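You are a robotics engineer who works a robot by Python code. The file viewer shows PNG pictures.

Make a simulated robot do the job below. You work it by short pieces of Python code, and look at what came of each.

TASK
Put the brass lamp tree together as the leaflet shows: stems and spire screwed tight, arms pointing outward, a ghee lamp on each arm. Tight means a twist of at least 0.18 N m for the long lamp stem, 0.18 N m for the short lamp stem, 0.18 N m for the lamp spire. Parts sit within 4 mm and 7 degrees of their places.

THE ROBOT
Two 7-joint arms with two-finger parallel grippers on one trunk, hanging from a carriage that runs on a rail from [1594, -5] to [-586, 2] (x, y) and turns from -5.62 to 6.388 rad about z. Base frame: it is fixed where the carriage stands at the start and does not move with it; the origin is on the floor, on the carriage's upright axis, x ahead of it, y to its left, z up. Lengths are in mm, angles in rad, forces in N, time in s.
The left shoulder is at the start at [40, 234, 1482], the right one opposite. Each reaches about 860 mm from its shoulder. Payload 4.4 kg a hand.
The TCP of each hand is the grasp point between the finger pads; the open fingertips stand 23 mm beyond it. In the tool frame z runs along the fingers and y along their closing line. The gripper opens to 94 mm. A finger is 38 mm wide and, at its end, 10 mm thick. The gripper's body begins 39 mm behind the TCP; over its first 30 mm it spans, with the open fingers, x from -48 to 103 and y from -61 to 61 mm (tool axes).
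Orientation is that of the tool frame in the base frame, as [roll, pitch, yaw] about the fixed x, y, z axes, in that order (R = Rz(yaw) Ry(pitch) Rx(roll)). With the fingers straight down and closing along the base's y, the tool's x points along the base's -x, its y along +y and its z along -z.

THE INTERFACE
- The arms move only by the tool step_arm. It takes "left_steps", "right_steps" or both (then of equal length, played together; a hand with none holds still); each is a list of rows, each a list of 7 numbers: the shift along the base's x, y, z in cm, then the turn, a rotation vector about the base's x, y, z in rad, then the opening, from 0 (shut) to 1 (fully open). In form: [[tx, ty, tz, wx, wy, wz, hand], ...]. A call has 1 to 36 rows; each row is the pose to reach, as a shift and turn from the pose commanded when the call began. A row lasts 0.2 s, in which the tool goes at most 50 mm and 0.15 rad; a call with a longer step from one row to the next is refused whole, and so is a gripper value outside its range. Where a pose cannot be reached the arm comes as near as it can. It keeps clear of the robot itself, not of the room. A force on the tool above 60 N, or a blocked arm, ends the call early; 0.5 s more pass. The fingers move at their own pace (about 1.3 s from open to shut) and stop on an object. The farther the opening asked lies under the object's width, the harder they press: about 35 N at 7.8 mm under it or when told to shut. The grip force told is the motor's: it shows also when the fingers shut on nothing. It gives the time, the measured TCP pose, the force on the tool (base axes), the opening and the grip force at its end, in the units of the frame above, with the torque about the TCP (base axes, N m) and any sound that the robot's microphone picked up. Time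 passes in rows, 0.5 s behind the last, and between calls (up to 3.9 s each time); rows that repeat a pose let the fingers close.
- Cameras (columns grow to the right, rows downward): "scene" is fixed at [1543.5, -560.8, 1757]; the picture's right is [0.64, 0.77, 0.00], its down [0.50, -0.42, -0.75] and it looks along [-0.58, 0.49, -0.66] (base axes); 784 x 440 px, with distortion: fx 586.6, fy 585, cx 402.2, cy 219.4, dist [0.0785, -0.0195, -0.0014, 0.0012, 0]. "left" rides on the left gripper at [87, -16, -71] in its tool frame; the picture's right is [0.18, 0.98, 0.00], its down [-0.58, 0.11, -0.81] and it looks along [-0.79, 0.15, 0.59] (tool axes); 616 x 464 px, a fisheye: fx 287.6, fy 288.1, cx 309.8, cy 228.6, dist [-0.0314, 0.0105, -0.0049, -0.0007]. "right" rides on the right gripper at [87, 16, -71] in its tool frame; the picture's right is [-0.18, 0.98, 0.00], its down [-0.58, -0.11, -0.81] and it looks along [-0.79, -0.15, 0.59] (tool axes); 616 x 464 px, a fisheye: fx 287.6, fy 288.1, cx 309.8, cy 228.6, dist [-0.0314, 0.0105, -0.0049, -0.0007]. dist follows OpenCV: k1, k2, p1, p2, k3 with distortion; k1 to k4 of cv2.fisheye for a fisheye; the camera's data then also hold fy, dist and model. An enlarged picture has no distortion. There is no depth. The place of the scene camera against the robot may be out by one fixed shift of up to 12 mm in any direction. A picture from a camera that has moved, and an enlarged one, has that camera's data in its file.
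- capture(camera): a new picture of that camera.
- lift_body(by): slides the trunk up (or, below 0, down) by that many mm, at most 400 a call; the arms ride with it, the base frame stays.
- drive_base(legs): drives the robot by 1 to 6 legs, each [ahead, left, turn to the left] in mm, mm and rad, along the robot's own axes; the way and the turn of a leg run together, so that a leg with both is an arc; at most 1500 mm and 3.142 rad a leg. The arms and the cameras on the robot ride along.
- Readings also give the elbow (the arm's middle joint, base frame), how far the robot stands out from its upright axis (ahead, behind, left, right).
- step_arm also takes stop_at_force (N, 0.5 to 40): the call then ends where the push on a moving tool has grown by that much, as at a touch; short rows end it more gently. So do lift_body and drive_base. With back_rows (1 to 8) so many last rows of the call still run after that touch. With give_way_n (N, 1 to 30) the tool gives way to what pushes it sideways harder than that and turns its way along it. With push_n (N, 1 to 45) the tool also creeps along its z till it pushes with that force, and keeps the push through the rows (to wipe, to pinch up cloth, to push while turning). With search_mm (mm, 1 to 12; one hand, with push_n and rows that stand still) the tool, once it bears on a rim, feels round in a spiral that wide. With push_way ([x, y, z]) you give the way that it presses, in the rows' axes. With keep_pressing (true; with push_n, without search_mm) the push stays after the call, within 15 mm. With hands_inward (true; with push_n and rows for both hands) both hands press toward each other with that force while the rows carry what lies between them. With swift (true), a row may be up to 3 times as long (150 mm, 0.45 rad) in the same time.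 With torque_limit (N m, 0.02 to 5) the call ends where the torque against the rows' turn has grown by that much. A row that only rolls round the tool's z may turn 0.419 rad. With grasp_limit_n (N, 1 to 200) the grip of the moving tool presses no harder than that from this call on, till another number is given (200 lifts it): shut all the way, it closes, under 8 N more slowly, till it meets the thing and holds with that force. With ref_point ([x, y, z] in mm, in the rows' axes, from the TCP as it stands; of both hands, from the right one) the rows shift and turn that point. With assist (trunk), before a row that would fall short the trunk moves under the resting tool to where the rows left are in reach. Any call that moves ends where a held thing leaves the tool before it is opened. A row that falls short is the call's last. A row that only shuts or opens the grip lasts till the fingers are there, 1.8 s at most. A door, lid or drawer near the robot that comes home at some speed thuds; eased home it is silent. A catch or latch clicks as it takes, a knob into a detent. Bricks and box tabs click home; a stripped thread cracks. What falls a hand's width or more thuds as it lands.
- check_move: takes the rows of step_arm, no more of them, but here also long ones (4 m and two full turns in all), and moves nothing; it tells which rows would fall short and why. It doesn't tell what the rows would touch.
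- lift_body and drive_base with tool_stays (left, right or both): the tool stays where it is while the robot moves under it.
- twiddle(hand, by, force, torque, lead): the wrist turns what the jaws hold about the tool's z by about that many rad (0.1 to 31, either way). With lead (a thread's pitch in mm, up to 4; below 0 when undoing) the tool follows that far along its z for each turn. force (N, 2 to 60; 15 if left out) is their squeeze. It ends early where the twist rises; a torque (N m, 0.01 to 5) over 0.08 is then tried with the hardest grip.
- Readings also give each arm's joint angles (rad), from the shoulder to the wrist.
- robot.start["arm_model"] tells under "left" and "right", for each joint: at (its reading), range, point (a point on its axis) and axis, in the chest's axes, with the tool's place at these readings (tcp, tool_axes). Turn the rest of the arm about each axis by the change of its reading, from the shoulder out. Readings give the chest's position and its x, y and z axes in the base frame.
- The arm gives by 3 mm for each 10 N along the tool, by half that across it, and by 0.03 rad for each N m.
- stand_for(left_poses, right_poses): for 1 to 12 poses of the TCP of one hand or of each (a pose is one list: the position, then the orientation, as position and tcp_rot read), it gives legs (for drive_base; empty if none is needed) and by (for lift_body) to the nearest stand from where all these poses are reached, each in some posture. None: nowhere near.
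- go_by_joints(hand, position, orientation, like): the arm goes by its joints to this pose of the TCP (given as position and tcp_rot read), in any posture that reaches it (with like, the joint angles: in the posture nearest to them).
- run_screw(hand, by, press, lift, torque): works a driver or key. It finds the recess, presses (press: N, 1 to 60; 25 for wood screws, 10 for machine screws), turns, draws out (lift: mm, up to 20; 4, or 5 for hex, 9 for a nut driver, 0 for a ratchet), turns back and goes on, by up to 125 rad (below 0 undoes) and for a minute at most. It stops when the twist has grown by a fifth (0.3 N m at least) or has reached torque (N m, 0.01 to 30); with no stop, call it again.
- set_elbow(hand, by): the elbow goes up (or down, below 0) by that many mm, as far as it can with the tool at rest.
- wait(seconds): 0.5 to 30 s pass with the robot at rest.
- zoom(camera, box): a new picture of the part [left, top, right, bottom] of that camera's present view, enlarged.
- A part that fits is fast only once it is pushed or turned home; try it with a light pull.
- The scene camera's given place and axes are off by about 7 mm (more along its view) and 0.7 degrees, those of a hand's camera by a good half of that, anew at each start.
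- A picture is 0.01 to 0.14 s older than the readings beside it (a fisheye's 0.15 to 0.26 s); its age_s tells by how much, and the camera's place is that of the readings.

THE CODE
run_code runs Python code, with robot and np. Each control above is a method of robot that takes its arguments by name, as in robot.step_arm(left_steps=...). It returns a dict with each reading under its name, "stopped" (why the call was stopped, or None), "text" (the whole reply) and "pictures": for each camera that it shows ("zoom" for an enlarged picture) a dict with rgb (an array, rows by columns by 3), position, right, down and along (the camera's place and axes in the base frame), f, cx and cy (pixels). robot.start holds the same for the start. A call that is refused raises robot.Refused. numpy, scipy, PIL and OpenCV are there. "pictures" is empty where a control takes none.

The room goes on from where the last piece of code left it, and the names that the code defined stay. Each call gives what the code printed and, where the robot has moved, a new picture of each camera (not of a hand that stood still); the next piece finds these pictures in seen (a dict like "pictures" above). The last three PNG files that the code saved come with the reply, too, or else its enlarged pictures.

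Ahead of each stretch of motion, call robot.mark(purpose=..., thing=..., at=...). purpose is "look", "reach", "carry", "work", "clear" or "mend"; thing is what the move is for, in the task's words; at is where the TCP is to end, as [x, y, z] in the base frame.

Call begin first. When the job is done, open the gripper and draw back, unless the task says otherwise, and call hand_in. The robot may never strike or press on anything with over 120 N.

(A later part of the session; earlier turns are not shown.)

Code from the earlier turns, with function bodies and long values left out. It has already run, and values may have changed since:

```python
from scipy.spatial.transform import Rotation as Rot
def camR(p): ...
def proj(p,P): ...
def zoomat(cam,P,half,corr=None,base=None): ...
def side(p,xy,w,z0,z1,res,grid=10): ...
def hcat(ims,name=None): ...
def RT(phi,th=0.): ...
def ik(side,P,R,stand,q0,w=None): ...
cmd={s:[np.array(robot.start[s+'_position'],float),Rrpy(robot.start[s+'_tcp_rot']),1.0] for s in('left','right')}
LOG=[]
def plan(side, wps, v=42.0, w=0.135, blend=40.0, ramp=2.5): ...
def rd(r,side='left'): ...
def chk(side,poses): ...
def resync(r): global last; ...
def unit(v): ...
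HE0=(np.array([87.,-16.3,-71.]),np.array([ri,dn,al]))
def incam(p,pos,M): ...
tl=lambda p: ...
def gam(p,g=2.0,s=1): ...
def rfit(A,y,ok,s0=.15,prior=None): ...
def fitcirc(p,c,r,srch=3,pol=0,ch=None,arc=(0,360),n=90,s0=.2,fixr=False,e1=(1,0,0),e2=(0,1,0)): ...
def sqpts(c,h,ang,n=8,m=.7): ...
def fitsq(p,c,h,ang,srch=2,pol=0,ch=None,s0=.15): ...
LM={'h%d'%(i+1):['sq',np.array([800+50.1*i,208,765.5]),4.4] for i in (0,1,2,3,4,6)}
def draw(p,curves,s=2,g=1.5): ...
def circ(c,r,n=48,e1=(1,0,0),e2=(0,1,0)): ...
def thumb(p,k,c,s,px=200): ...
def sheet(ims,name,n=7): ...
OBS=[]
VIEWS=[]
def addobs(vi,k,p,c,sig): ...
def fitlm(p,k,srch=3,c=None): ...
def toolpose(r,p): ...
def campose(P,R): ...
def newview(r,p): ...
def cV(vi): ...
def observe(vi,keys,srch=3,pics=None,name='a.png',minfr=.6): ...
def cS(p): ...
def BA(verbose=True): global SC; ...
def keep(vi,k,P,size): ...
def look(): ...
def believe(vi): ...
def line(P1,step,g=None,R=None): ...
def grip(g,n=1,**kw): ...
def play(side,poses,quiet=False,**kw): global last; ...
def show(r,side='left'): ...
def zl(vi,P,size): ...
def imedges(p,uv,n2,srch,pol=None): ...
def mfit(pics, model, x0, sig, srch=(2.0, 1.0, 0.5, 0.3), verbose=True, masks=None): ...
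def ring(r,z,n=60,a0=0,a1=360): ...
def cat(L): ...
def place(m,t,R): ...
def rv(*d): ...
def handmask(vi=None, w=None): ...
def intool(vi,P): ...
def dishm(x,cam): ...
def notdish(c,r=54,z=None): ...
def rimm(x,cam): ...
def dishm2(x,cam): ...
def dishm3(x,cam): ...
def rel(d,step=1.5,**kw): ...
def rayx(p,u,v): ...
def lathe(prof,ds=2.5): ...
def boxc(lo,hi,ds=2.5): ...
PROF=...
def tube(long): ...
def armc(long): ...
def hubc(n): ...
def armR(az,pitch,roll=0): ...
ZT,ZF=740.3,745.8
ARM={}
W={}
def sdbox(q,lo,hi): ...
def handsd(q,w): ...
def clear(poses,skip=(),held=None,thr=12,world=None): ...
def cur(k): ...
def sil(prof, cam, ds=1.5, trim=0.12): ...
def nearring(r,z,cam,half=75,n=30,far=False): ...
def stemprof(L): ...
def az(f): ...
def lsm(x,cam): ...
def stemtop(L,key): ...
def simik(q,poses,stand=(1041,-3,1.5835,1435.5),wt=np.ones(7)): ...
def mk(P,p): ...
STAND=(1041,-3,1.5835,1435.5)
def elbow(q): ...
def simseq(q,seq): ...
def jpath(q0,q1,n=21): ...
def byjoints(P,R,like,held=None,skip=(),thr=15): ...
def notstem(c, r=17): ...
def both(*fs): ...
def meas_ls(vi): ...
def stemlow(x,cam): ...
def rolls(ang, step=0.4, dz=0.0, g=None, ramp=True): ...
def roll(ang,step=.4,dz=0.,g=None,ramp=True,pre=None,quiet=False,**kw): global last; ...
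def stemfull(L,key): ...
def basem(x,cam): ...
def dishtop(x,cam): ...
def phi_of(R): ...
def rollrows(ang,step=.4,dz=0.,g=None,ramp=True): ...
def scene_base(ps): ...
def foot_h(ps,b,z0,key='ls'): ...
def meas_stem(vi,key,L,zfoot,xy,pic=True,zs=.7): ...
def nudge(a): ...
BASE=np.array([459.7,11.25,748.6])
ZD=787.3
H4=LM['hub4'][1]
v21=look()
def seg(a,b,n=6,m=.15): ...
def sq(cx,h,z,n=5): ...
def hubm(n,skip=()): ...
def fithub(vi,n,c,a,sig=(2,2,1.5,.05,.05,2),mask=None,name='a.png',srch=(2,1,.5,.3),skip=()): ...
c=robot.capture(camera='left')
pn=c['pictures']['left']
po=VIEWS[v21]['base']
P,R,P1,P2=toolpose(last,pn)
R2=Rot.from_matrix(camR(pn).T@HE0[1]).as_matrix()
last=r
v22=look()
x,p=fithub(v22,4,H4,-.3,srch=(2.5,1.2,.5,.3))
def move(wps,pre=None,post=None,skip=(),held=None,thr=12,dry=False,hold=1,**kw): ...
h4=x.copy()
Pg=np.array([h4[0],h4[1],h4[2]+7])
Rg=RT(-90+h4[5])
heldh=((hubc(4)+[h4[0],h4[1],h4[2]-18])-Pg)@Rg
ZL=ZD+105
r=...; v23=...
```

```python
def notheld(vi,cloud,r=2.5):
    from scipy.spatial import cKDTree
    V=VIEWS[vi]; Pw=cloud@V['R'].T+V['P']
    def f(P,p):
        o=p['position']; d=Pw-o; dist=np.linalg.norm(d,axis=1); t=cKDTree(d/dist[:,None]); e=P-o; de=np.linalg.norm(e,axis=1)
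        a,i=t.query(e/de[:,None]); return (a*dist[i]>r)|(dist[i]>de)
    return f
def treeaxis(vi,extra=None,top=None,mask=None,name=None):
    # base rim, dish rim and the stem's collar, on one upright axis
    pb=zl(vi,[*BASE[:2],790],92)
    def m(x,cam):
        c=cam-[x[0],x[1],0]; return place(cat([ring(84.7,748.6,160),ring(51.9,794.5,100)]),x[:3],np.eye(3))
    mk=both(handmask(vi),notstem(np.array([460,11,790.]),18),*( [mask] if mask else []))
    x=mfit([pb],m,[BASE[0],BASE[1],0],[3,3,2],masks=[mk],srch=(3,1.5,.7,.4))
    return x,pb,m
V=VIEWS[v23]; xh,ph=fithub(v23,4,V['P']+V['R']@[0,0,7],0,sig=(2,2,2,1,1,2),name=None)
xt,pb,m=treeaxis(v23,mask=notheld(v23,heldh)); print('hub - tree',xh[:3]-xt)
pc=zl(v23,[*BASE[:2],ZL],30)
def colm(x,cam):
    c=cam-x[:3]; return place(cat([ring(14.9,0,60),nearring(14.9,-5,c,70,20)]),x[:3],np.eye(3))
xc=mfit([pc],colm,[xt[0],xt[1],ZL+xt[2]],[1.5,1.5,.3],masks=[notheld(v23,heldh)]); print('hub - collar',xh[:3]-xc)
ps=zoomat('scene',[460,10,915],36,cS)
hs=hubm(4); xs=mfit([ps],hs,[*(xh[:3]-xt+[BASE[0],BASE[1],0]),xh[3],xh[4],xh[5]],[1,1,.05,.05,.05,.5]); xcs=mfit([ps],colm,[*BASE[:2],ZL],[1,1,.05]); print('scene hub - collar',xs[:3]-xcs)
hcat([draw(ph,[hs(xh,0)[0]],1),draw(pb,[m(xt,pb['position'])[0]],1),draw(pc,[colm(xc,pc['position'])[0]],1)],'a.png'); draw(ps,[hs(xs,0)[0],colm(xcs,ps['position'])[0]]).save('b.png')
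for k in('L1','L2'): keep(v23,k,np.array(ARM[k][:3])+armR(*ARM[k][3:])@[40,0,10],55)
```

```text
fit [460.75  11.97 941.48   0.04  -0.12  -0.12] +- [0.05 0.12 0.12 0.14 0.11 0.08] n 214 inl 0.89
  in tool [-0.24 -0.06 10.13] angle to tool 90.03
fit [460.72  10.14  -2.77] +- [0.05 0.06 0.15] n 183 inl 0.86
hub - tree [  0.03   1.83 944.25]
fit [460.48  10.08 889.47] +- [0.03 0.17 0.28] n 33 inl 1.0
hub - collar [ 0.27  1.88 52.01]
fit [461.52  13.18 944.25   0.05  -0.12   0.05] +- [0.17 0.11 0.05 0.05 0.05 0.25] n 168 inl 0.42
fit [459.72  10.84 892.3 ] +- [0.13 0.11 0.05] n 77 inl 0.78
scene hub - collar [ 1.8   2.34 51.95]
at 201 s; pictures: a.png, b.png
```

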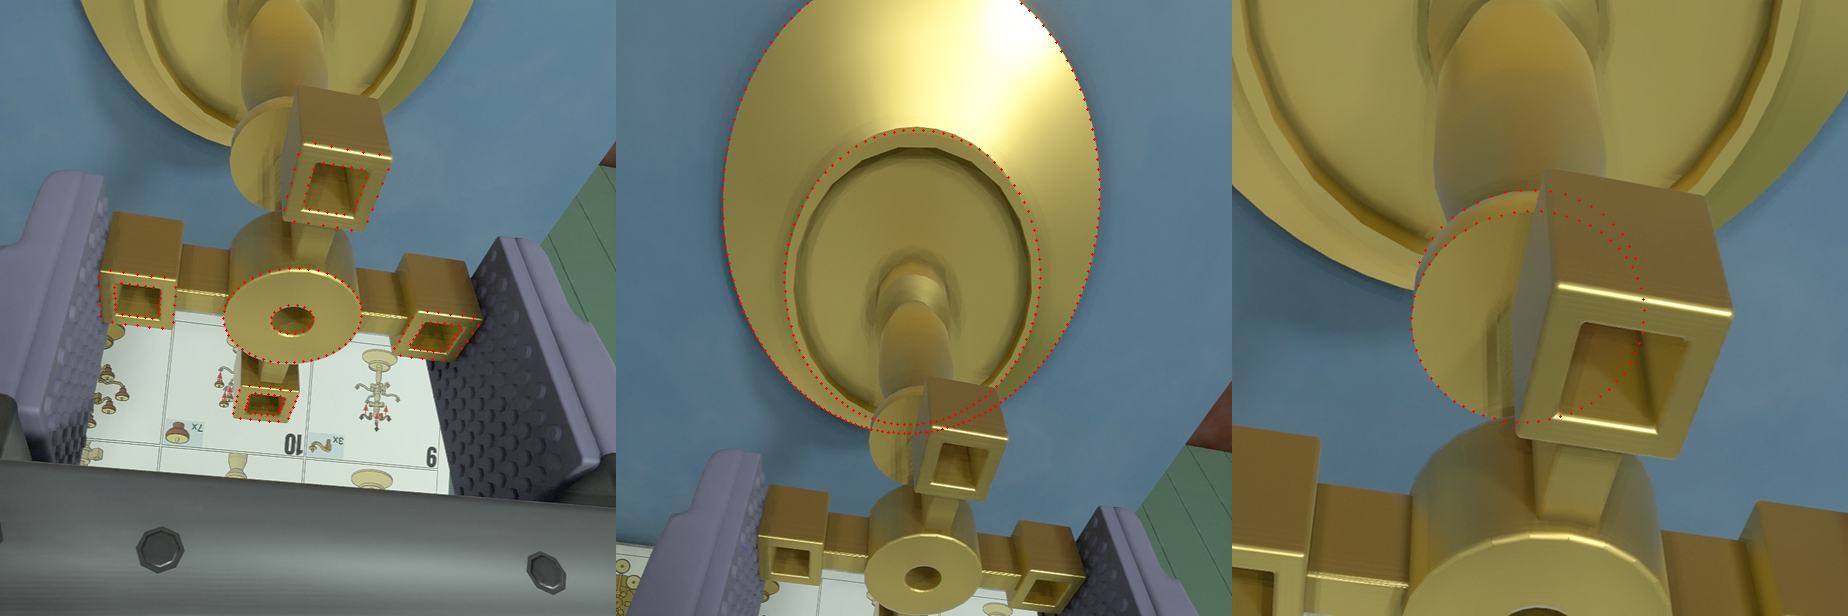

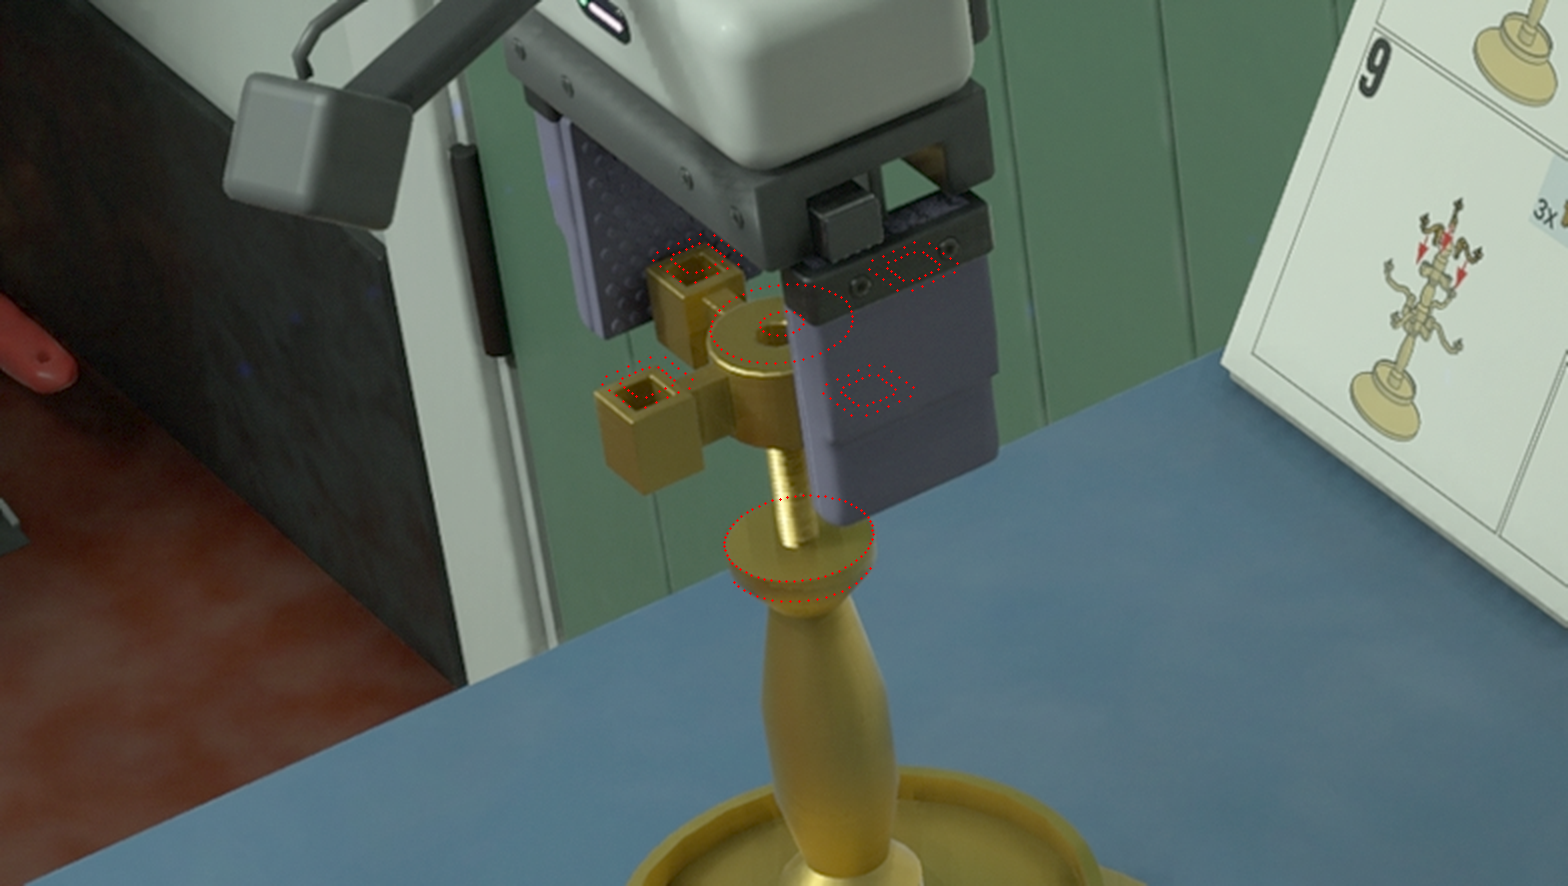

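```python
hm=handmask(v23)
xs=mfit([ps],hubm(4,skip=(0,1)),[460,12.5,941.7,0,0,0],[1,1,.05,.05,.05,.5],masks=[hm],srch=(2.5,1.2,.6,.3)); xcs=mfit([ps],colm,[*BASE[:2],ZL],[1,1,.05],masks=[hm])
def combine(d1,cam1,d2,cam2,at):
    e=[unit(np.cross([0,0,1],np.array(c)-at))[:2] for c in(cam1,cam2)]
    d=np.linalg.solve(np.array(e),[e[0]@d1[:2],e[1]@d2[:2]])
    hs=[]
    for dd,c in((d1,cam1),(d2,cam2)):
        u=np.array(c)-at; hs.append(dd[2]+((d-dd[:2])@u[:2])/(u[:2]@u[:2])*u[2])
    return d,hs
print(xs[:3]-xcs, combine(xh[:3]-xc,ph['position'],xs[:3]-xcs,ps['position'],xc))
draw(ps,[hubm(4,skip=(0,1))(xs,0)[0],colm(xcs,ps['position'])[0]],3).crop((800,300,1500,950)).save('a.png')
```

```text
fit [460.96  11.75 941.7   -0.    -0.    -0.07] +- [0.15 0.1  0.05 0.05 0.05 0.23] n 102 inl 0.95
fit [459.72  10.87 892.3 ] +- [0.14 0.13 0.05] n 65 inl 0.8
[ 1.24  0.88 49.4 ] (array([0.42, 1.31]), [np.float64(52.922662750436096), np.float64(48.74347672410123)])
at 201 s; pictures: a.png
```

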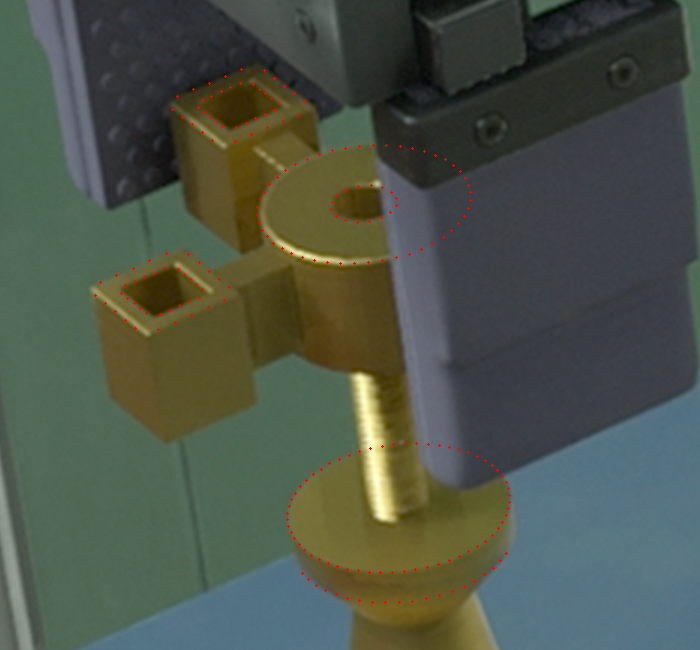

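```python
def settle(t=.5):
    global last
    r=robot.wait(seconds=t); last=r; LOG.append(r); return r
r=settle(); show(r)
v24=look(); V=VIEWS[v24]; xh,ph=fithub(v24,4,V['P']+V['R']@[0,0,9],0,sig=(2,2,2,1,1,2),name=None)
xt,pb,m=treeaxis(v24,mask=notheld(v24,heldh)); print('hub - tree',xh[:3]-xt)
pc=zl(v24,[*BASE[:2],ZL],30); xc=mfit([pc],colm,[xt[0],xt[1],ZL+xt[2]],[1.5,1.5,.3],masks=[notheld(v24,heldh)]); print('hub - collar',xh[:3]-xc)
ps=zoomat('scene',[460,10,915],36,cS); hm=handmask(v24)
xs=mfit([ps],hubm(4,skip=(0,1)),[460,12.5,941.7,0,0,0],[1,1,.05,.05,.05,.5],masks=[hm],srch=(2.5,1.2,.6,.3)); xcs=mfit([ps],colm,[*BASE[:2],ZL],[1,1,.05],masks=[hm])
print(xs[:3]-xcs, combine(xh[:3]-xc,ph['position'],xs[:3]-xcs,ps['position'],xc))
fp=np.array([V['P']+V['R']@[sx*19,sy*38,23] for sx in(-1,1) for sy in(-1,1)])
hcat([draw(ph,[hubm(4)(xh,0)[0],fp],1),draw(ps,[fp],3).crop((800,300,1500,950))],'a.png')
```

```text
t 201.7   | [459.9  11.5 951.8] meas-cmd [ 0.2  0.3 -0.5] mrad [-1. -2. -2.] F [0.1, -0.4, -1.8] T [0.01, -0.01, -0.02] w 76.0 gf 35.2 
    q [-0.641, 1.681, -1.04, 1.85, -0.538, -0.22, 2.138] el [434.4, 51.4, 1436.8]
    {'left_mean force': [-0.58, -0.08, -1.97], 'right_mean force': [0.24, 0.36, 0.11]}
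fit [460.52  12.09 941.78   0.05  -0.11  -0.12] +- [0.04 0.11 0.11 0.13 0.1  0.08] n 214 inl 0.92
  in tool [-0.27 -0.06 10.12] angle to tool 90.02
fit [460.03  10.37   0.34] +- [0.05 0.06 0.15] n 181 inl 0.85
hub - tree [  0.49   1.72 941.44]
fit [459.78  10.47 892.61] +- [0.03 0.18 0.29] n 29 inl 1.0
hub - collar [ 0.74  1.62 49.18]
fit [460.24  12.11 941.7   -0.    -0.    -0.07] +- [0.15 0.1  0.05 0.05 0.05 0.24] n 102 inl 0.95
fit [459.73  10.88 892.3 ] +- [0.14 0.13 0.05] n 65 inl 0.8
[ 0.52  1.22 49.4 ] (array([0.9 , 1.02]), [np.float64(50.117717417836445), np.float64(49.699701188537944)])
at 202 s; pictures: scene, a.png
```

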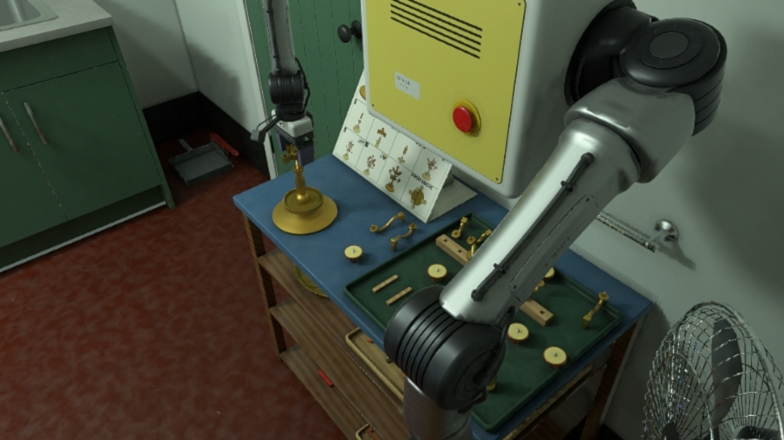

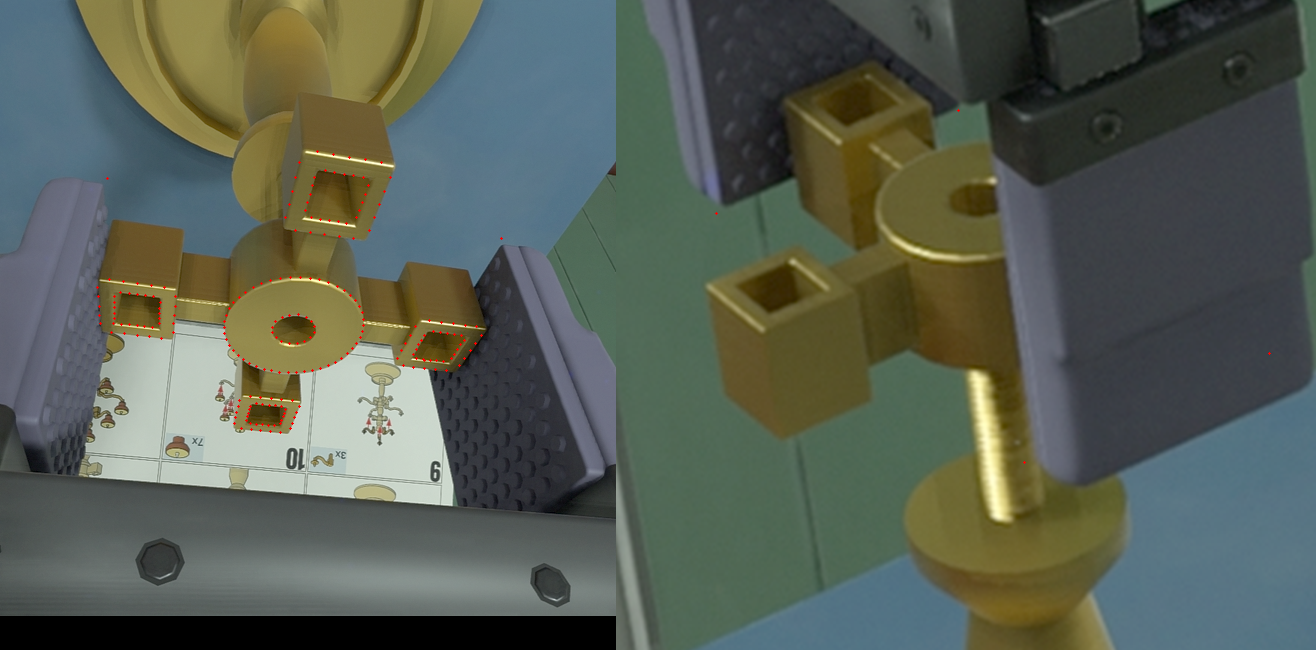

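```python
def look(wait=True):
    if wait: settle()
    c=robot.capture(camera='left'); return newview(last,c['pictures']['left'])
def path(pts,steps):
    c0=list(cmd['left']); ps=[]
    for P,s in zip(pts,steps): ps+=line(P,s); cmd['left']=list(ps[-1])
    cmd['left']=c0; return ps
def sink(dxy,segs,F=5,**kw):
    # sideways correction first, then straight down in stretches of (length, step)
    P=cmd['left'][0].copy(); z0=rd(last)[0][2]; pts=[]; st=[]; Q=P+[dxy[0],dxy[1],dxy[2] if len(dxy)>2 else 0]
    if np.linalg.norm(Q-P)>.05: pts.append(Q); st.append(2.)
    for L,s in segs: Q=Q+[0,0,-L]; pts.append(Q); st.append(s)
    r=play('left',path(pts,st),stop_at_force=F,**kw)
    if r['stopped']: cmd['left'][0]=np.array([Q[0],Q[1],P[2]+rd(r)[0][2]-z0])
    print('    went',round(rd(r)[0][2]-z0,1)); return r
r=sink([-.85,-1.15],[(5,1.0),(24,2.5),(5,.8)],F=6)
```

```text
t 207.1 STOP: stopped in row 23 (left hand): the force on the tool changed by as much as was asked; the commanded pose now lies on the row's line, as far along as the tool got | [458.5   9.4 919.8] meas-cmd [-0.39 -0.7   0.03] mrad [-1. -2. -2.] F [0.1, -0.8, -2.6] T [0.01, 0.0, 0.01] w 76.0 gf 35.3 
    q [-0.684, 1.583, -0.948, 1.759, -0.321, -0.188, 1.88] el [430.4, 29.0, 1406.4]
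    went -32.0
at 207 s; pictures: scene, left
```

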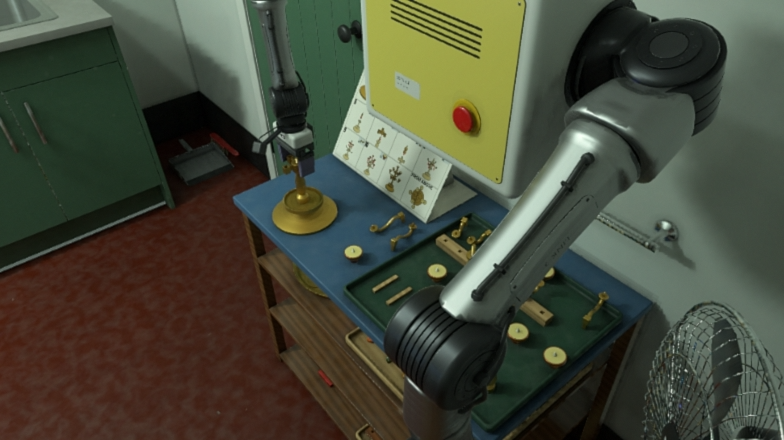

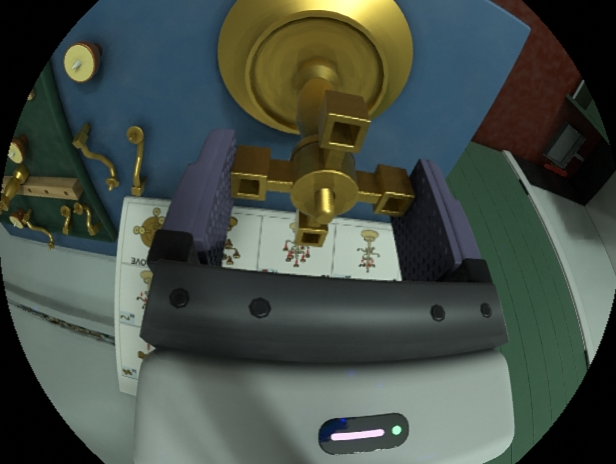

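```python
import functools
move.__defaults__=(None,None,(),None,12,False,0)
W['hub4']=hubc(4)+[*BASE[:2],ZL]; SS=np.array([*LM['sstop'][1][:2],ZF]); print(SS)
robot.mark(purpose='reach',thing='short lamp stem',at=[float(SS[0]),float(SS[1]),820])
P=cmd['left'][0]
r=move([dict(P=P+[0,0,62],g=.9,v=30)],pre=.92,quiet=True)
qb,e,el=ik('left',[SS[0],SS[1],900],RT(-100),STAND,[-.6,-.05,-.15,2.0,-.1,-1.4,0]); jp=jpath(last['left_joint angles'],qb,11); print(qb,el)
for P,R,g in jp: print(P.round(0),np.degrees(np.arccos(-R[2,2])).round(0))
clear(jp,thr=40)
```

```text
[913.34 173.45 745.8 ]
  clearances: [('hub4', 'finger', 4.1, 1)] rows 5
[-0.58 -0.1  -0.26  2.07 -0.22 -1.52 -0.01] [ 853.19 -144.58 1108.26]
[458.  10. 982.] 0.0
[527.  36. 931.] 10.0
[592.  65. 897.] 18.0
[652.  94. 877.] 24.0
[703. 121. 867.] 28.0
[747. 144. 864.] 29.0
[784. 162. 866.] 28.0
[817. 173. 871.] 24.0
[848. 178. 878.] 18.0
[879. 178. 888.] 10.0
code73:9: RuntimeWarning: invalid value encountered in arccos
  for P,R,g in jp: print(P.round(0),np.degrees(np.arccos(-R[2,2])).round(0))
[913. 173. 900.] nan
  clearances: [('hub4', 'finger', 5.4, 1), ('ss', 'finger', 8.3, 9), ('ls', 'finger', 10.4, 1)] rows 11
at 209 s; pictures: scene, left
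```

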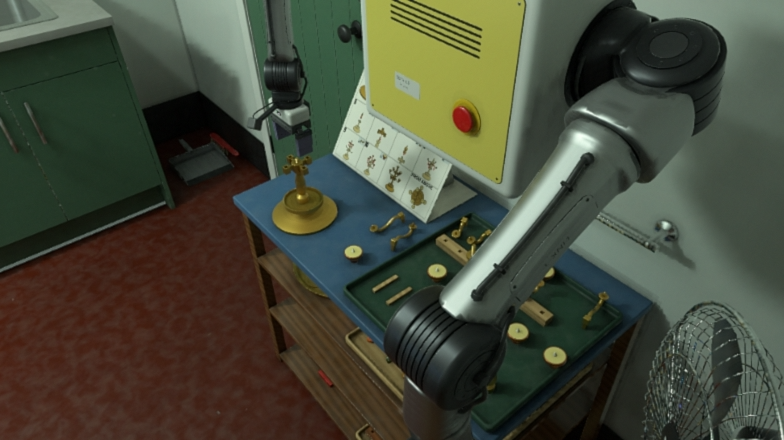

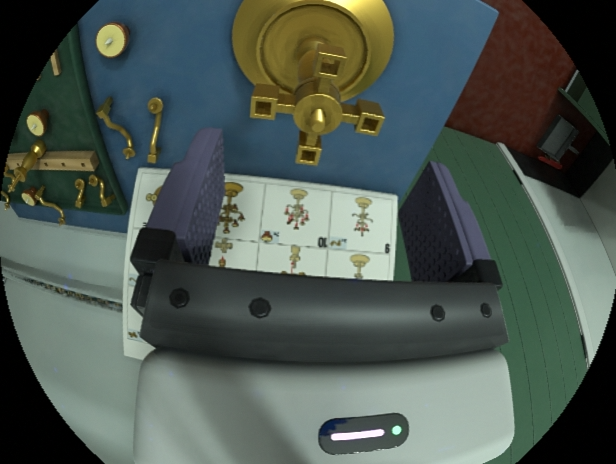

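```python
def turnwps(P0,f0,P1,f1,n=3): return [dict(P=np.array(P0)+(np.array(P1)-P0)*(i+1)/n,R=RT(f0+(f1-f0)*(i+1)/n),b=0) for i in range(n)]
for fp in(-150,-100,-40):
  for ft in(-100,-30,40):
    print(fp,ft); simseq(last['left_joint angles'],[('  ss',turnwps(cmd['left'][0],-90,[913,173,900],fp)+[dict(P=[913,173,820])]),('  tree',[dict(P=[900,160,950])]+turnwps([900,160,950],fp,[460,11,1020],ft))])
```

```text
-150 -100
  ss [-0.15  0.47 -0.95  1.8   0.14 -1.32 -0.07] elbow [ 660.   -3. 1091.] min|q6| 0.26 maxstep 0.39 err 0.0
  tree [-0.44  1.86 -1.3   2.01 -0.8  -0.25  2.25] elbow [ 438.   70. 1503.] min|q6| 0.25 maxstep 0.46 err 0.0
-150 -30
  ss [-0.15  0.47 -0.95  1.8   0.14 -1.32 -0.07] elbow [ 660.   -3. 1091.] min|q6| 0.26 maxstep 0.39 err 0.0
  tree [-1.07  0.41  0.89  2.01  0.95 -1.39  0.53] elbow [ 640. -252. 1257.] min|q6| 1.03 maxstep 0.27 err 0.0
-150 40
  ss [-0.15  0.47 -0.95  1.8   0.14 -1.32 -0.07] elbow [ 660.   -3. 1091.] min|q6| 0.26 maxstep 0.39 err 0.0
  tree [-0.99  0.35  0.94  2.01  0.9  -1.48  1.68] elbow [ 659. -244. 1230.] min|q6| 1.25 maxstep 0.14 err 0.0
-100 -100
  ss [-0.22  0.42 -0.86  1.8   0.1  -1.33  0.72] elbow [ 674.  -23. 1088.] min|q6| 0.26 maxstep 0.27 err 0.0
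  tree [-0.52  1.87 -1.24  2.01 -0.86 -0.27  2.33] elbow [ 439.   79. 1501.] min|q6| 0.27 maxstep 0.38 err 0.0
-100 -30
  ss [-0.22  0.42 -0.86  1.8   0.1  -1.33  0.72] elbow [ 674.  -23. 1088.] min|q6| 0.26 maxstep 0.27 err 0.0
  tree [-1.09  0.42  0.88  2.01  0.96 -1.37  0.55] elbow [ 634. -253. 1265.] min|q6| 1.03 maxstep 0.38 err 0.0
-100 40
  ss [-0.22  0.42 -0.86  1.8   0.1  -1.33  0.72] elbow [ 674.  -23. 1088.] min|q6| 0.26 maxstep 0.27 err 0.0
  tree [-1.05  0.39  0.9   2.01  0.94 -1.42  1.73] elbow [ 645. -250. 1250.] min|q6| 1.23 maxstep 0.14 err 0.0
-40 -100
  ss [-0.28  0.37 -0.75  1.8   0.06 -1.34  1.67] elbow [ 693.  -46. 1086.] min|q6| 0.26 maxstep 0.23 err 0.0
  tree [-0.62  1.88 -1.17  2.01 -0.92 -0.3   2.4 ] elbow [ 440.   89. 1499.] min|q6| 0.3 maxstep 0.26 err 0.0
-40 -30
  ss [-0.28  0.37 -0.75  1.8   0.06 -1.34  1.67] elbow [ 693.  -46. 1086.] min|q6| 0.26 maxstep 0.23 err 0.0
  tree [-1.09  0.42  0.88  2.01  0.96 -1.37  0.55] elbow [ 634. -253. 1265.] min|q6| 1.02 maxstep 0.51 err 0.5
-40 40
  ss [-0.28  0.37 -0.75  1.8   0.06 -1.34  1.67] elbow [ 693.  -46. 1086.] min|q6| 0.26 maxstep 0.23 err 0.0
  tree [-1.09  0.42  0.88  2.01  0.96 -1.37  1.77] elbow [ 635. -253. 1264.] min|q6| 1.17 maxstep 0.2 err 0.0
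at 209 s; pictures: none, as the robot has not moved
```

```python
cmd['left'][0]=np.array([459.7,11.2,981.8])
r=move([dict(P=[620,60,975],g=.7),dict(P=[SS[0],SS[1],905],R=RT(-100),g=.5,b=30),dict(P=SS+[0,0,82],v=22)],blend=70,v=38)
v25=look(); pl=zl(v25,SS+[0,0,45],48)
hcat([side(pl,SS,25,725,860,.15,5),gam(pl,1.5).resize((900,900))],'b.png')
x,t=meas_stem(v25,'ss',75,ZF,SS,zs=1.)
```

```text
clearances: [('ss', 'finger', 8.3, 17)] rows 19
t 213.6   | [914.2 172.6 826.8] meas-cmd [ 0.86 -0.85 -1.  ] mrad [-1.  1.  3.] F [-0.1, -0.4, 0.1] T [0.01, 0.0, 0.03] w 47.0 gf 0.0 
    q [-0.157, 0.478, -0.953, 1.831, 0.138, -1.351, 0.81] el [659.7, -1.2, 1088.9]
fit [914.52 173.76 745.65   0.18  -0.04] +- [0.06 0.1  0.15 0.08 0.06] n 188 inl 0.75
  foot in tool [-1.24 -1.21 81.78] top [-1.04 -1.    6.78] world [ 1.15  0.86 -6.79]
at 214 s; pictures: scene, left, b.png, a.png
```

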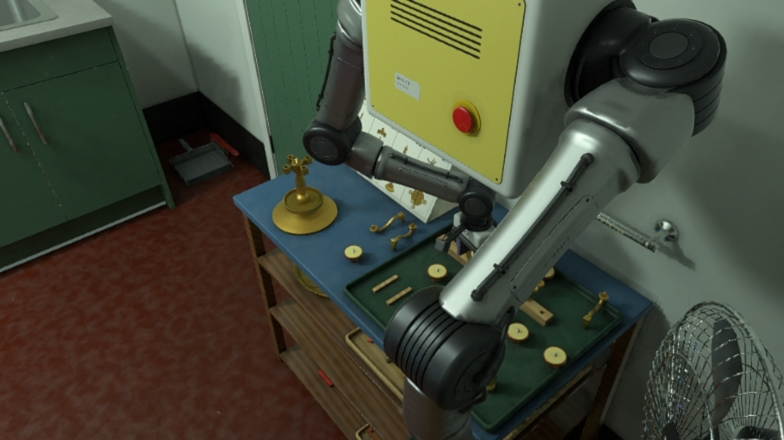

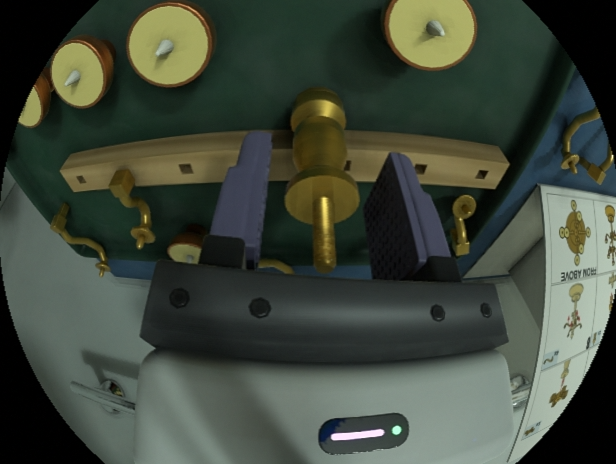

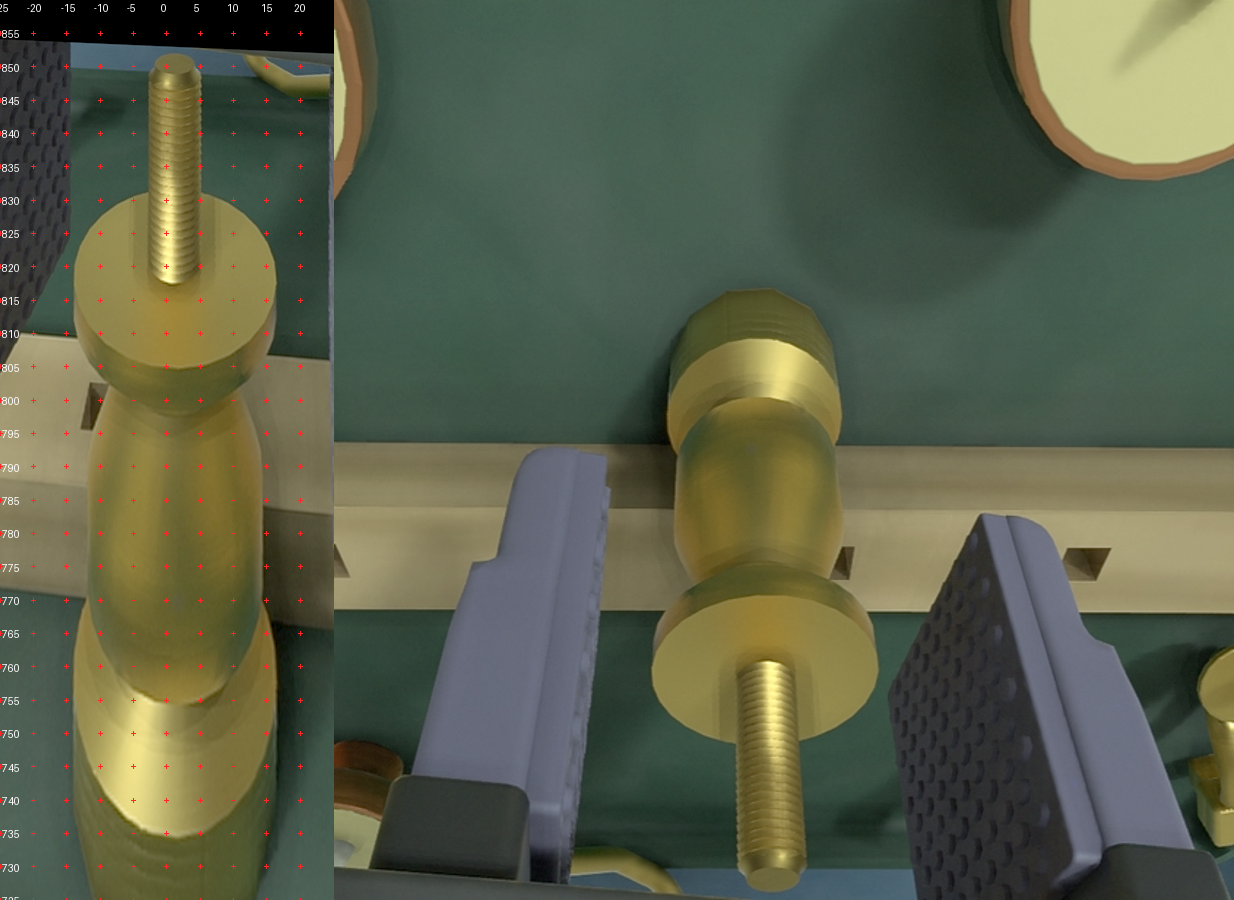

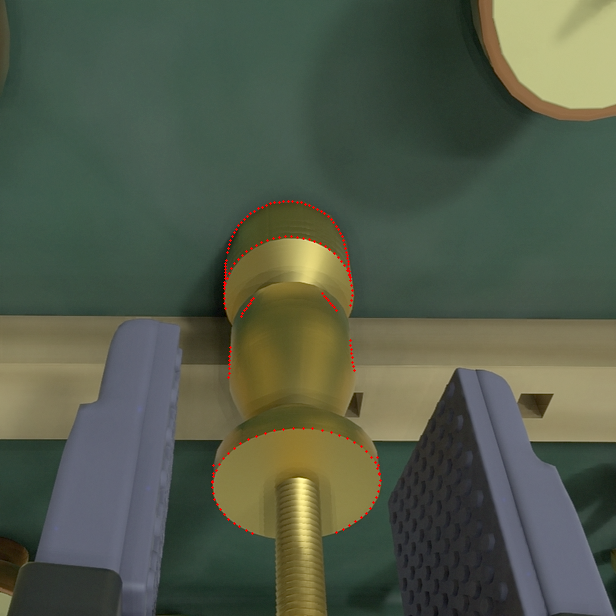

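```python
observe(v25,['lamp2','lamp3','lamp4','h1','h2','h5','h7'],2.5,name=None,minfr=.85)
for k,P,s in(('S1',[788,268,775],40),('S3',[1047,228,780],36),('L4',[1164,295,772],50)): keep(v25,k,P,s)
believe(v25); Pg=x[:3]+rv(x[3],x[4],0)[:,2]*75+[0,0,-1]
r=move([dict(P=Pg,R=RT(-100),v=6,g=.44)],post=0.,skip=['ss'])
del W['ss']; heldss=(lathe(PROF['ss'])-[0,0,74])*[1,1,-1]
robot.mark(purpose='carry',thing='short lamp stem',at=[459.7,11.2,989])
wps=[dict(P=Pg+[0,0,70],b=30),dict(P=[790,125,975],R=RT(-65)),dict(P=[620,65,1025],R=RT(-5)),dict(P=[459.7,11.2,1030],R=RT(50),b=20),dict(P=[459.7,11.2,1004],v=12)]
r=move(wps,held=heldss,blend=80,w=.14)
v26=look()
```

```text
lamp2 [ 1.42 -0.14  0.  ] 20.15 1.0 0.2 
lamp3 [ 0.85 -0.18  0.  ] 20.15 1.0 0.21 
lamp4 [ 0.5  -0.16  0.  ] 20.16 1.0 0.2 
h1 [ 1.76 -0.66  0.  ] 4.28 1.0 0.04 
h2 [ 1.52 -0.69  0.  ] 4.29 0.88 0.08 
h5 [ 0.73 -0.76  0.  ] 4.28 1.0 0.01 
h7 [ 0.05 -0.78  0.  ] 4.26 1.0 0.02 
  clearances: [] rows 2
t 215.4   | [913.9 173.3 818.5] meas-cmd [-0.58 -0.21 -1.15] mrad [-5. -3.  4.] F [-0.4, -0.7, 0.0] T [0.05, 0.06, 0.02] w 29.3 gf 34.8 
    q [-0.152, 0.469, -0.951, 1.798, 0.148, -1.326, 0.801] el [658.3, 2.0, 1089.7]
  clearances: [('rack', 'held', 0.4, 0), ('floor', 'held', 8.0, 0)] rows 25
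t 220.9   | [ 457.7   10.1 1002.4] meas-cmd [-2.  -1.1 -1.6] mrad [ 4. -4. -6.] F [0.0, -0.2, -3.1] T [-0.01, 0.02, 0.03] w 29.3 gf 35.0 
    q [-0.848, 0.262, 0.99, 1.97, 0.81, -1.571, 1.728] el [691.1, -224.9, 1185.2]
at 221 s; pictures: scene, left, 316_zoom.png, 317_zoom.png, 318_zoom.png
```

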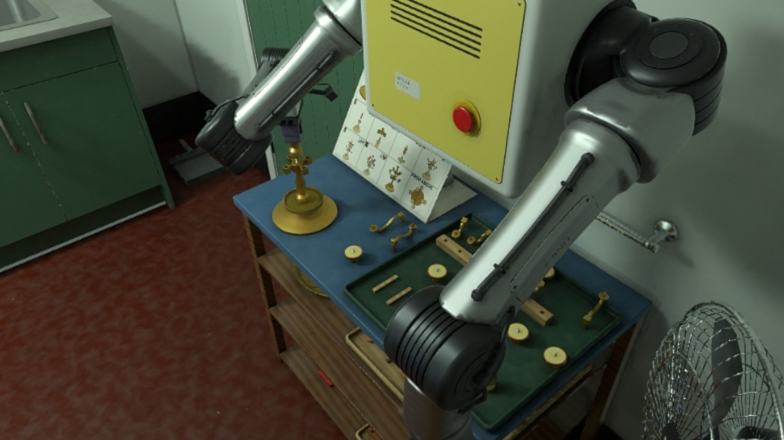

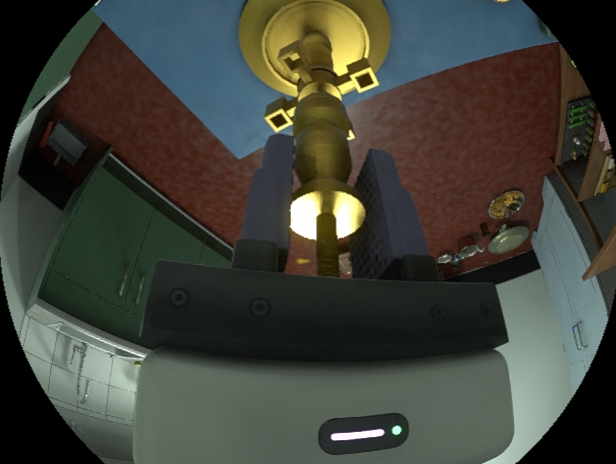

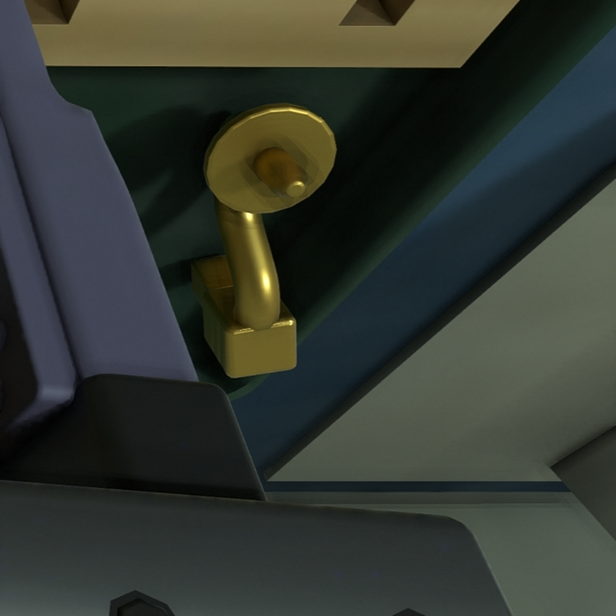

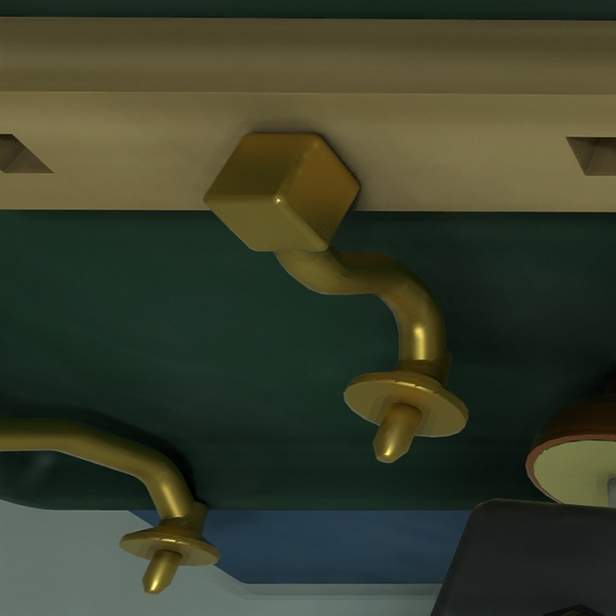

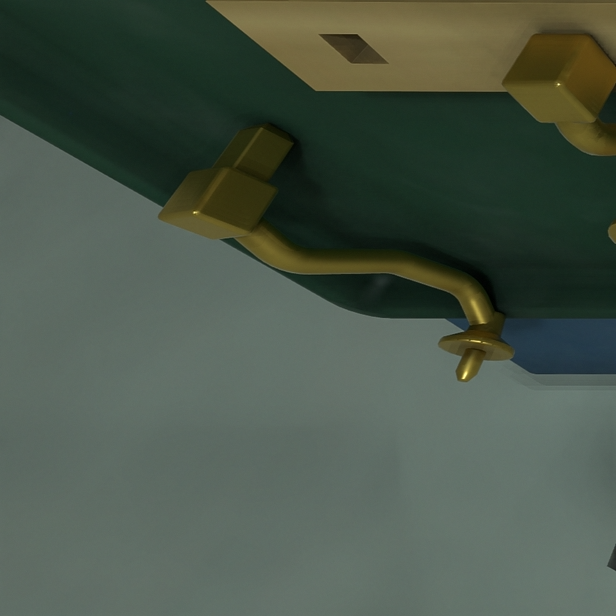

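```python
def footm(key,r=14.9,hb=16,rb=14.7):
    def m(x,cam):
        c=cam-x[:3]; return place(cat([sil(PROF[key][0:2],c),nearring(r,hb,c,100,40),nearring(rb,0,c,75,30)]),x[:3],np.eye(3))
    return m
def align_stem(vi,key,L,zin,n,zh,ha,heldc,stemm=None,fm=None):
    V=VIEWS[vi]; c=V['P']+V['R']@[0,0,zin]; pl=zl(vi,c+[0,0,L*.45],L*.55+8); m=stemm or stemfull(L,key)
    x=mfit([pl],m,[*c,0,0],[2,2,2,1,1],masks=[handmask(vi)],srch=(3,1.5,.7,.3)); t=intool(vi,x[:3]+rv(x[3],x[4],0)[:,2]*L); print('  foot in tool',intool(vi,x[:3]),'top',t)
    hc=(lathe(PROF[key])@rv(x[3],x[4],0).T+x[:3]-V['P'])@V['R']
    ph=zl(vi,[*BASE[:2],zh],46); hm_=hubm(n); xh=mfit([ph],hm_,[*BASE[:2],zh,0,0,ha],[3,3,1,.05,.05,3],masks=[both(handmask(vi),notheld(vi,hc))],srch=(2.5,1.2,.6,.3))
    ps=zoomat('scene',[460,10,zh+15],36,cS); mk=both(handmask(vi),notheld(vi,hc))
    xhs=mfit([ps],hm_,[*BASE[:2],zh,0,0,xh[5]],[1,1,.05,.05,.05,1],masks=[mk],srch=(2,1,.5,.3)); d1=x[:3]-xh[:3]
    fm=fm or footm(key); xs=mfit([ps],fm,xhs[:3]+d1,[1.5,1.5,.05],masks=[handmask(vi)],srch=(2,1,.5,.3))
    d,hs=combine(d1,pl['position'],xs-xhs[:3],ps['position'],xh[:3]); print('  hand',d1,'scene',xs-xhs[:3],'combined',d,np.round(hs,2),'hub angle',round(xh[5],2),round(xhs[5],2))
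    hcat([draw(pl,[m(x,pl['position'])[0]],1),draw(ph,[hm_(xh,0)[0]],1),draw(ps,[hm_(xhs,0)[0],fm(xs,ps['position'])[0]],2).crop((500,130,1116,746))],'a.png')
    return d,np.mean(hs),x,t
ZH4=ZL+18
d,h,x,t=align_stem(v26,'ss',75,74,4,ZH4,0,heldss)
```

```text
fit [458.05   9.87 929.97  -0.08   0.  ] +- [0.07 0.11 0.18 0.11 0.07] n 158 inl 0.75
  foot in tool [-0.19 -0.1  73.24] top [ 0.24 -0.17 -1.75]
fit [459.29  10.43 910.61  -0.     0.     1.86] +- [0.11 0.19 0.44 0.05 0.05 0.12] n 108 inl 0.43
fit [459.98   9.86 910.3   -0.     0.01  -0.04] +- [0.1  0.07 0.05 0.05 0.05 0.15] n 191 inl 0.92
fit [457.31  12.93 929.66] +- [0.18 0.11 0.05] n 90 inl 0.72
  hand [-1.24 -0.56 19.36] scene [-2.67  3.06 19.36] combined [-0.16  1.74] [24.23 21.3 ] hub angle 1.86 -0.04
at 221 s; pictures: a.png
```

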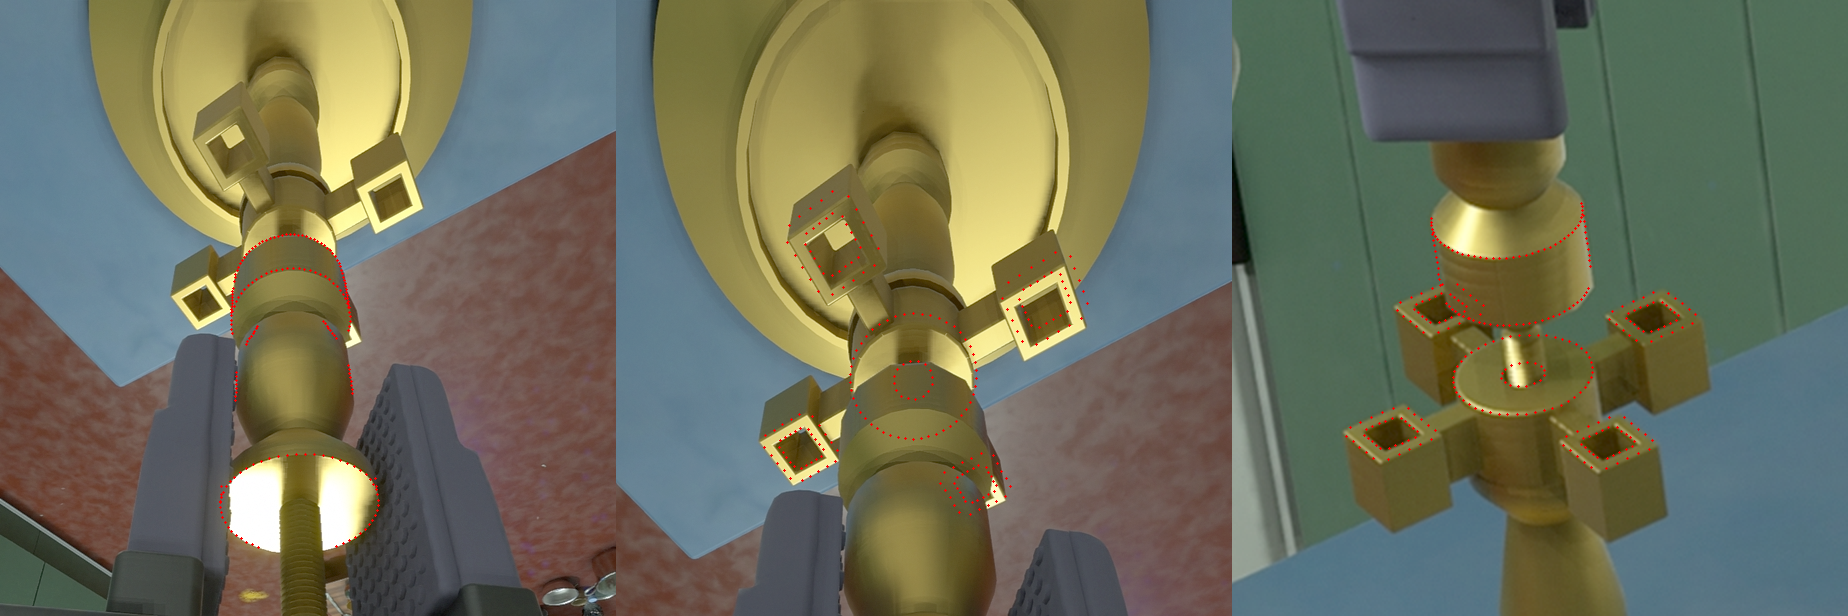

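```python
from scipy.ndimage import gaussian_filter
def coarse(p,model,x0,rng=4.,step=.4,mask=None,dims=(0,1),blur=1.3):
    im=255*(p['rgb']/255.)**.7
    gx=np.stack([gaussian_filter(im[...,i],blur,order=(0,1)) for i in range(3)],-1); gy=np.stack([gaussian_filter(im[...,i],blur,order=(1,0)) for i in range(3)],-1)
    x0=np.array(x0,float); P,T=model(x0,p['position'])
    if mask is not None: m=mask(P,p); P,T=P[m],T[m]
    uv=proj(p,P); t2=proj(p,P+.05*T)-uv; t2/=np.linalg.norm(t2,axis=1)[:,None]+1e-12; H,W_=im.shape[:2]; best=(-1,None)
    for a in np.arange(-rng,rng+1e-6,step):
        for b in np.arange(-rng,rng+1e-6,step):
            d=np.zeros(3); d[dims[0]]=a; d[dims[1]]=b; q=np.round(proj(p,P+d)).astype(int); ok=(q[:,0]>=0)&(q[:,0]<W_)&(q[:,1]>=0)&(q[:,1]<H); q=q[ok]
            g=np.linalg.norm(-gx[q[:,1],q[:,0]]*t2[ok,1:2]+gy[q[:,1],q[:,0]]*t2[ok,0:1],axis=1); s=np.sqrt(np.minimum(g,25)).sum()
            if s>best[0]: best=(s,d)
    x=x0.copy(); x[:3]+=best[1]; return x
def cfit(p,model,x0,sig,mask=None,rng=4.,srch=(.9,.5,.3),verbose=True):
    return mfit([p],model,coarse(p,model,x0,rng,mask=mask),sig,srch=srch,masks=[mask],verbose=verbose)
def align_stem(vi,key,L,zin,n,zh,ha,stemm=None,fm=None):
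    V=VIEWS[vi]; c=V['P']+V['R']@[0,0,zin]; pl=zl(vi,c+[0,0,L*.45],L*.55+8); m=stemm or stemfull(L,key)
    x=mfit([pl],m,[*c,0,0],[2,2,2,1,1],masks=[handmask(vi)],srch=(3,1.5,.7,.3)); t=intool(vi,x[:3]+rv(x[3],x[4],0)[:,2]*L); print('  foot in tool',intool(vi,x[:3]),'top',t)
    hc=(lathe(PROF[key])@rv(x[3],x[4],0).T+x[:3]-V['P'])@V['R']; mk=both(handmask(vi),notheld(vi,hc)); hm_=hubm(n)
    ps=zoomat('scene',[460,10,zh+15],36,cS); xhs=cfit(ps,hm_,[*BASE[:2],zh,0,0,ha],[1,1,.05,.05,.05,3],mk)
    ph=zl(vi,[*BASE[:2],zh],46); xh=cfit(ph,hm_,[*BASE[:2],zh,0,0,xhs[5]],[2,2,1,.05,.05,.5],mk,5); d1=x[:3]-xh[:3]
    fm=fm or footm(key); xs=cfit(ps,fm,xhs[:3]+d1,[1.5,1.5,.05],handmask(vi))
    d,hs=combine(d1,pl['position'],xs-xhs[:3],ps['position'],xh[:3]); print('  hand',d1,'scene',xs-xhs[:3],'combined',d,np.round(hs,2),'hub angle',round(xh[5],2),round(xhs[5],2))
    hcat([draw(pl,[m(x,pl['position'])[0]],1),draw(ph,[hm_(xh,0)[0]],1),draw(ps,[hm_(xhs,0)[0],fm(xs,ps['position'])[0]],2).crop((500,130,1116,746))],'a.png')
    return d,np.mean(hs),x,t
d,h,x,t=align_stem(v26,'ss',75,74,4,ZH4,0)
psN=zoomat('scene',[460,10,810],36,cS); b=scene_base(psN)
```

```text
fit [458.05   9.85 929.93  -0.07  -0.  ] +- [0.07 0.1  0.18 0.11 0.07] n 158 inl 0.77
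  foot in tool [-0.21 -0.08 73.28] top [ 0.2  -0.15 -1.71]
fit [460.     9.85 910.3    0.     0.    -0.12] +- [0.1  0.07 0.05 0.05 0.05 0.15] n 190 inl 0.92
fit [458.12   8.36 909.02  -0.     0.     0.42] +- [0.07 0.11 0.26 0.05 0.05 0.1 ] n 135 inl 0.59
fit [459.29  11.89 931.21] +- [0.17 0.11 0.05] n 90 inl 0.73
  hand [-0.07  1.48 20.91] scene [-0.71  2.04 20.91] combined [0.01 1.66] [21.28 21.47] hub angle 0.42 -0.12
fit [459.75  11.02 748.6 ] +- [0.11 0.09 0.01] n 110 inl 1.0
at 221 s; pictures: a.png
```

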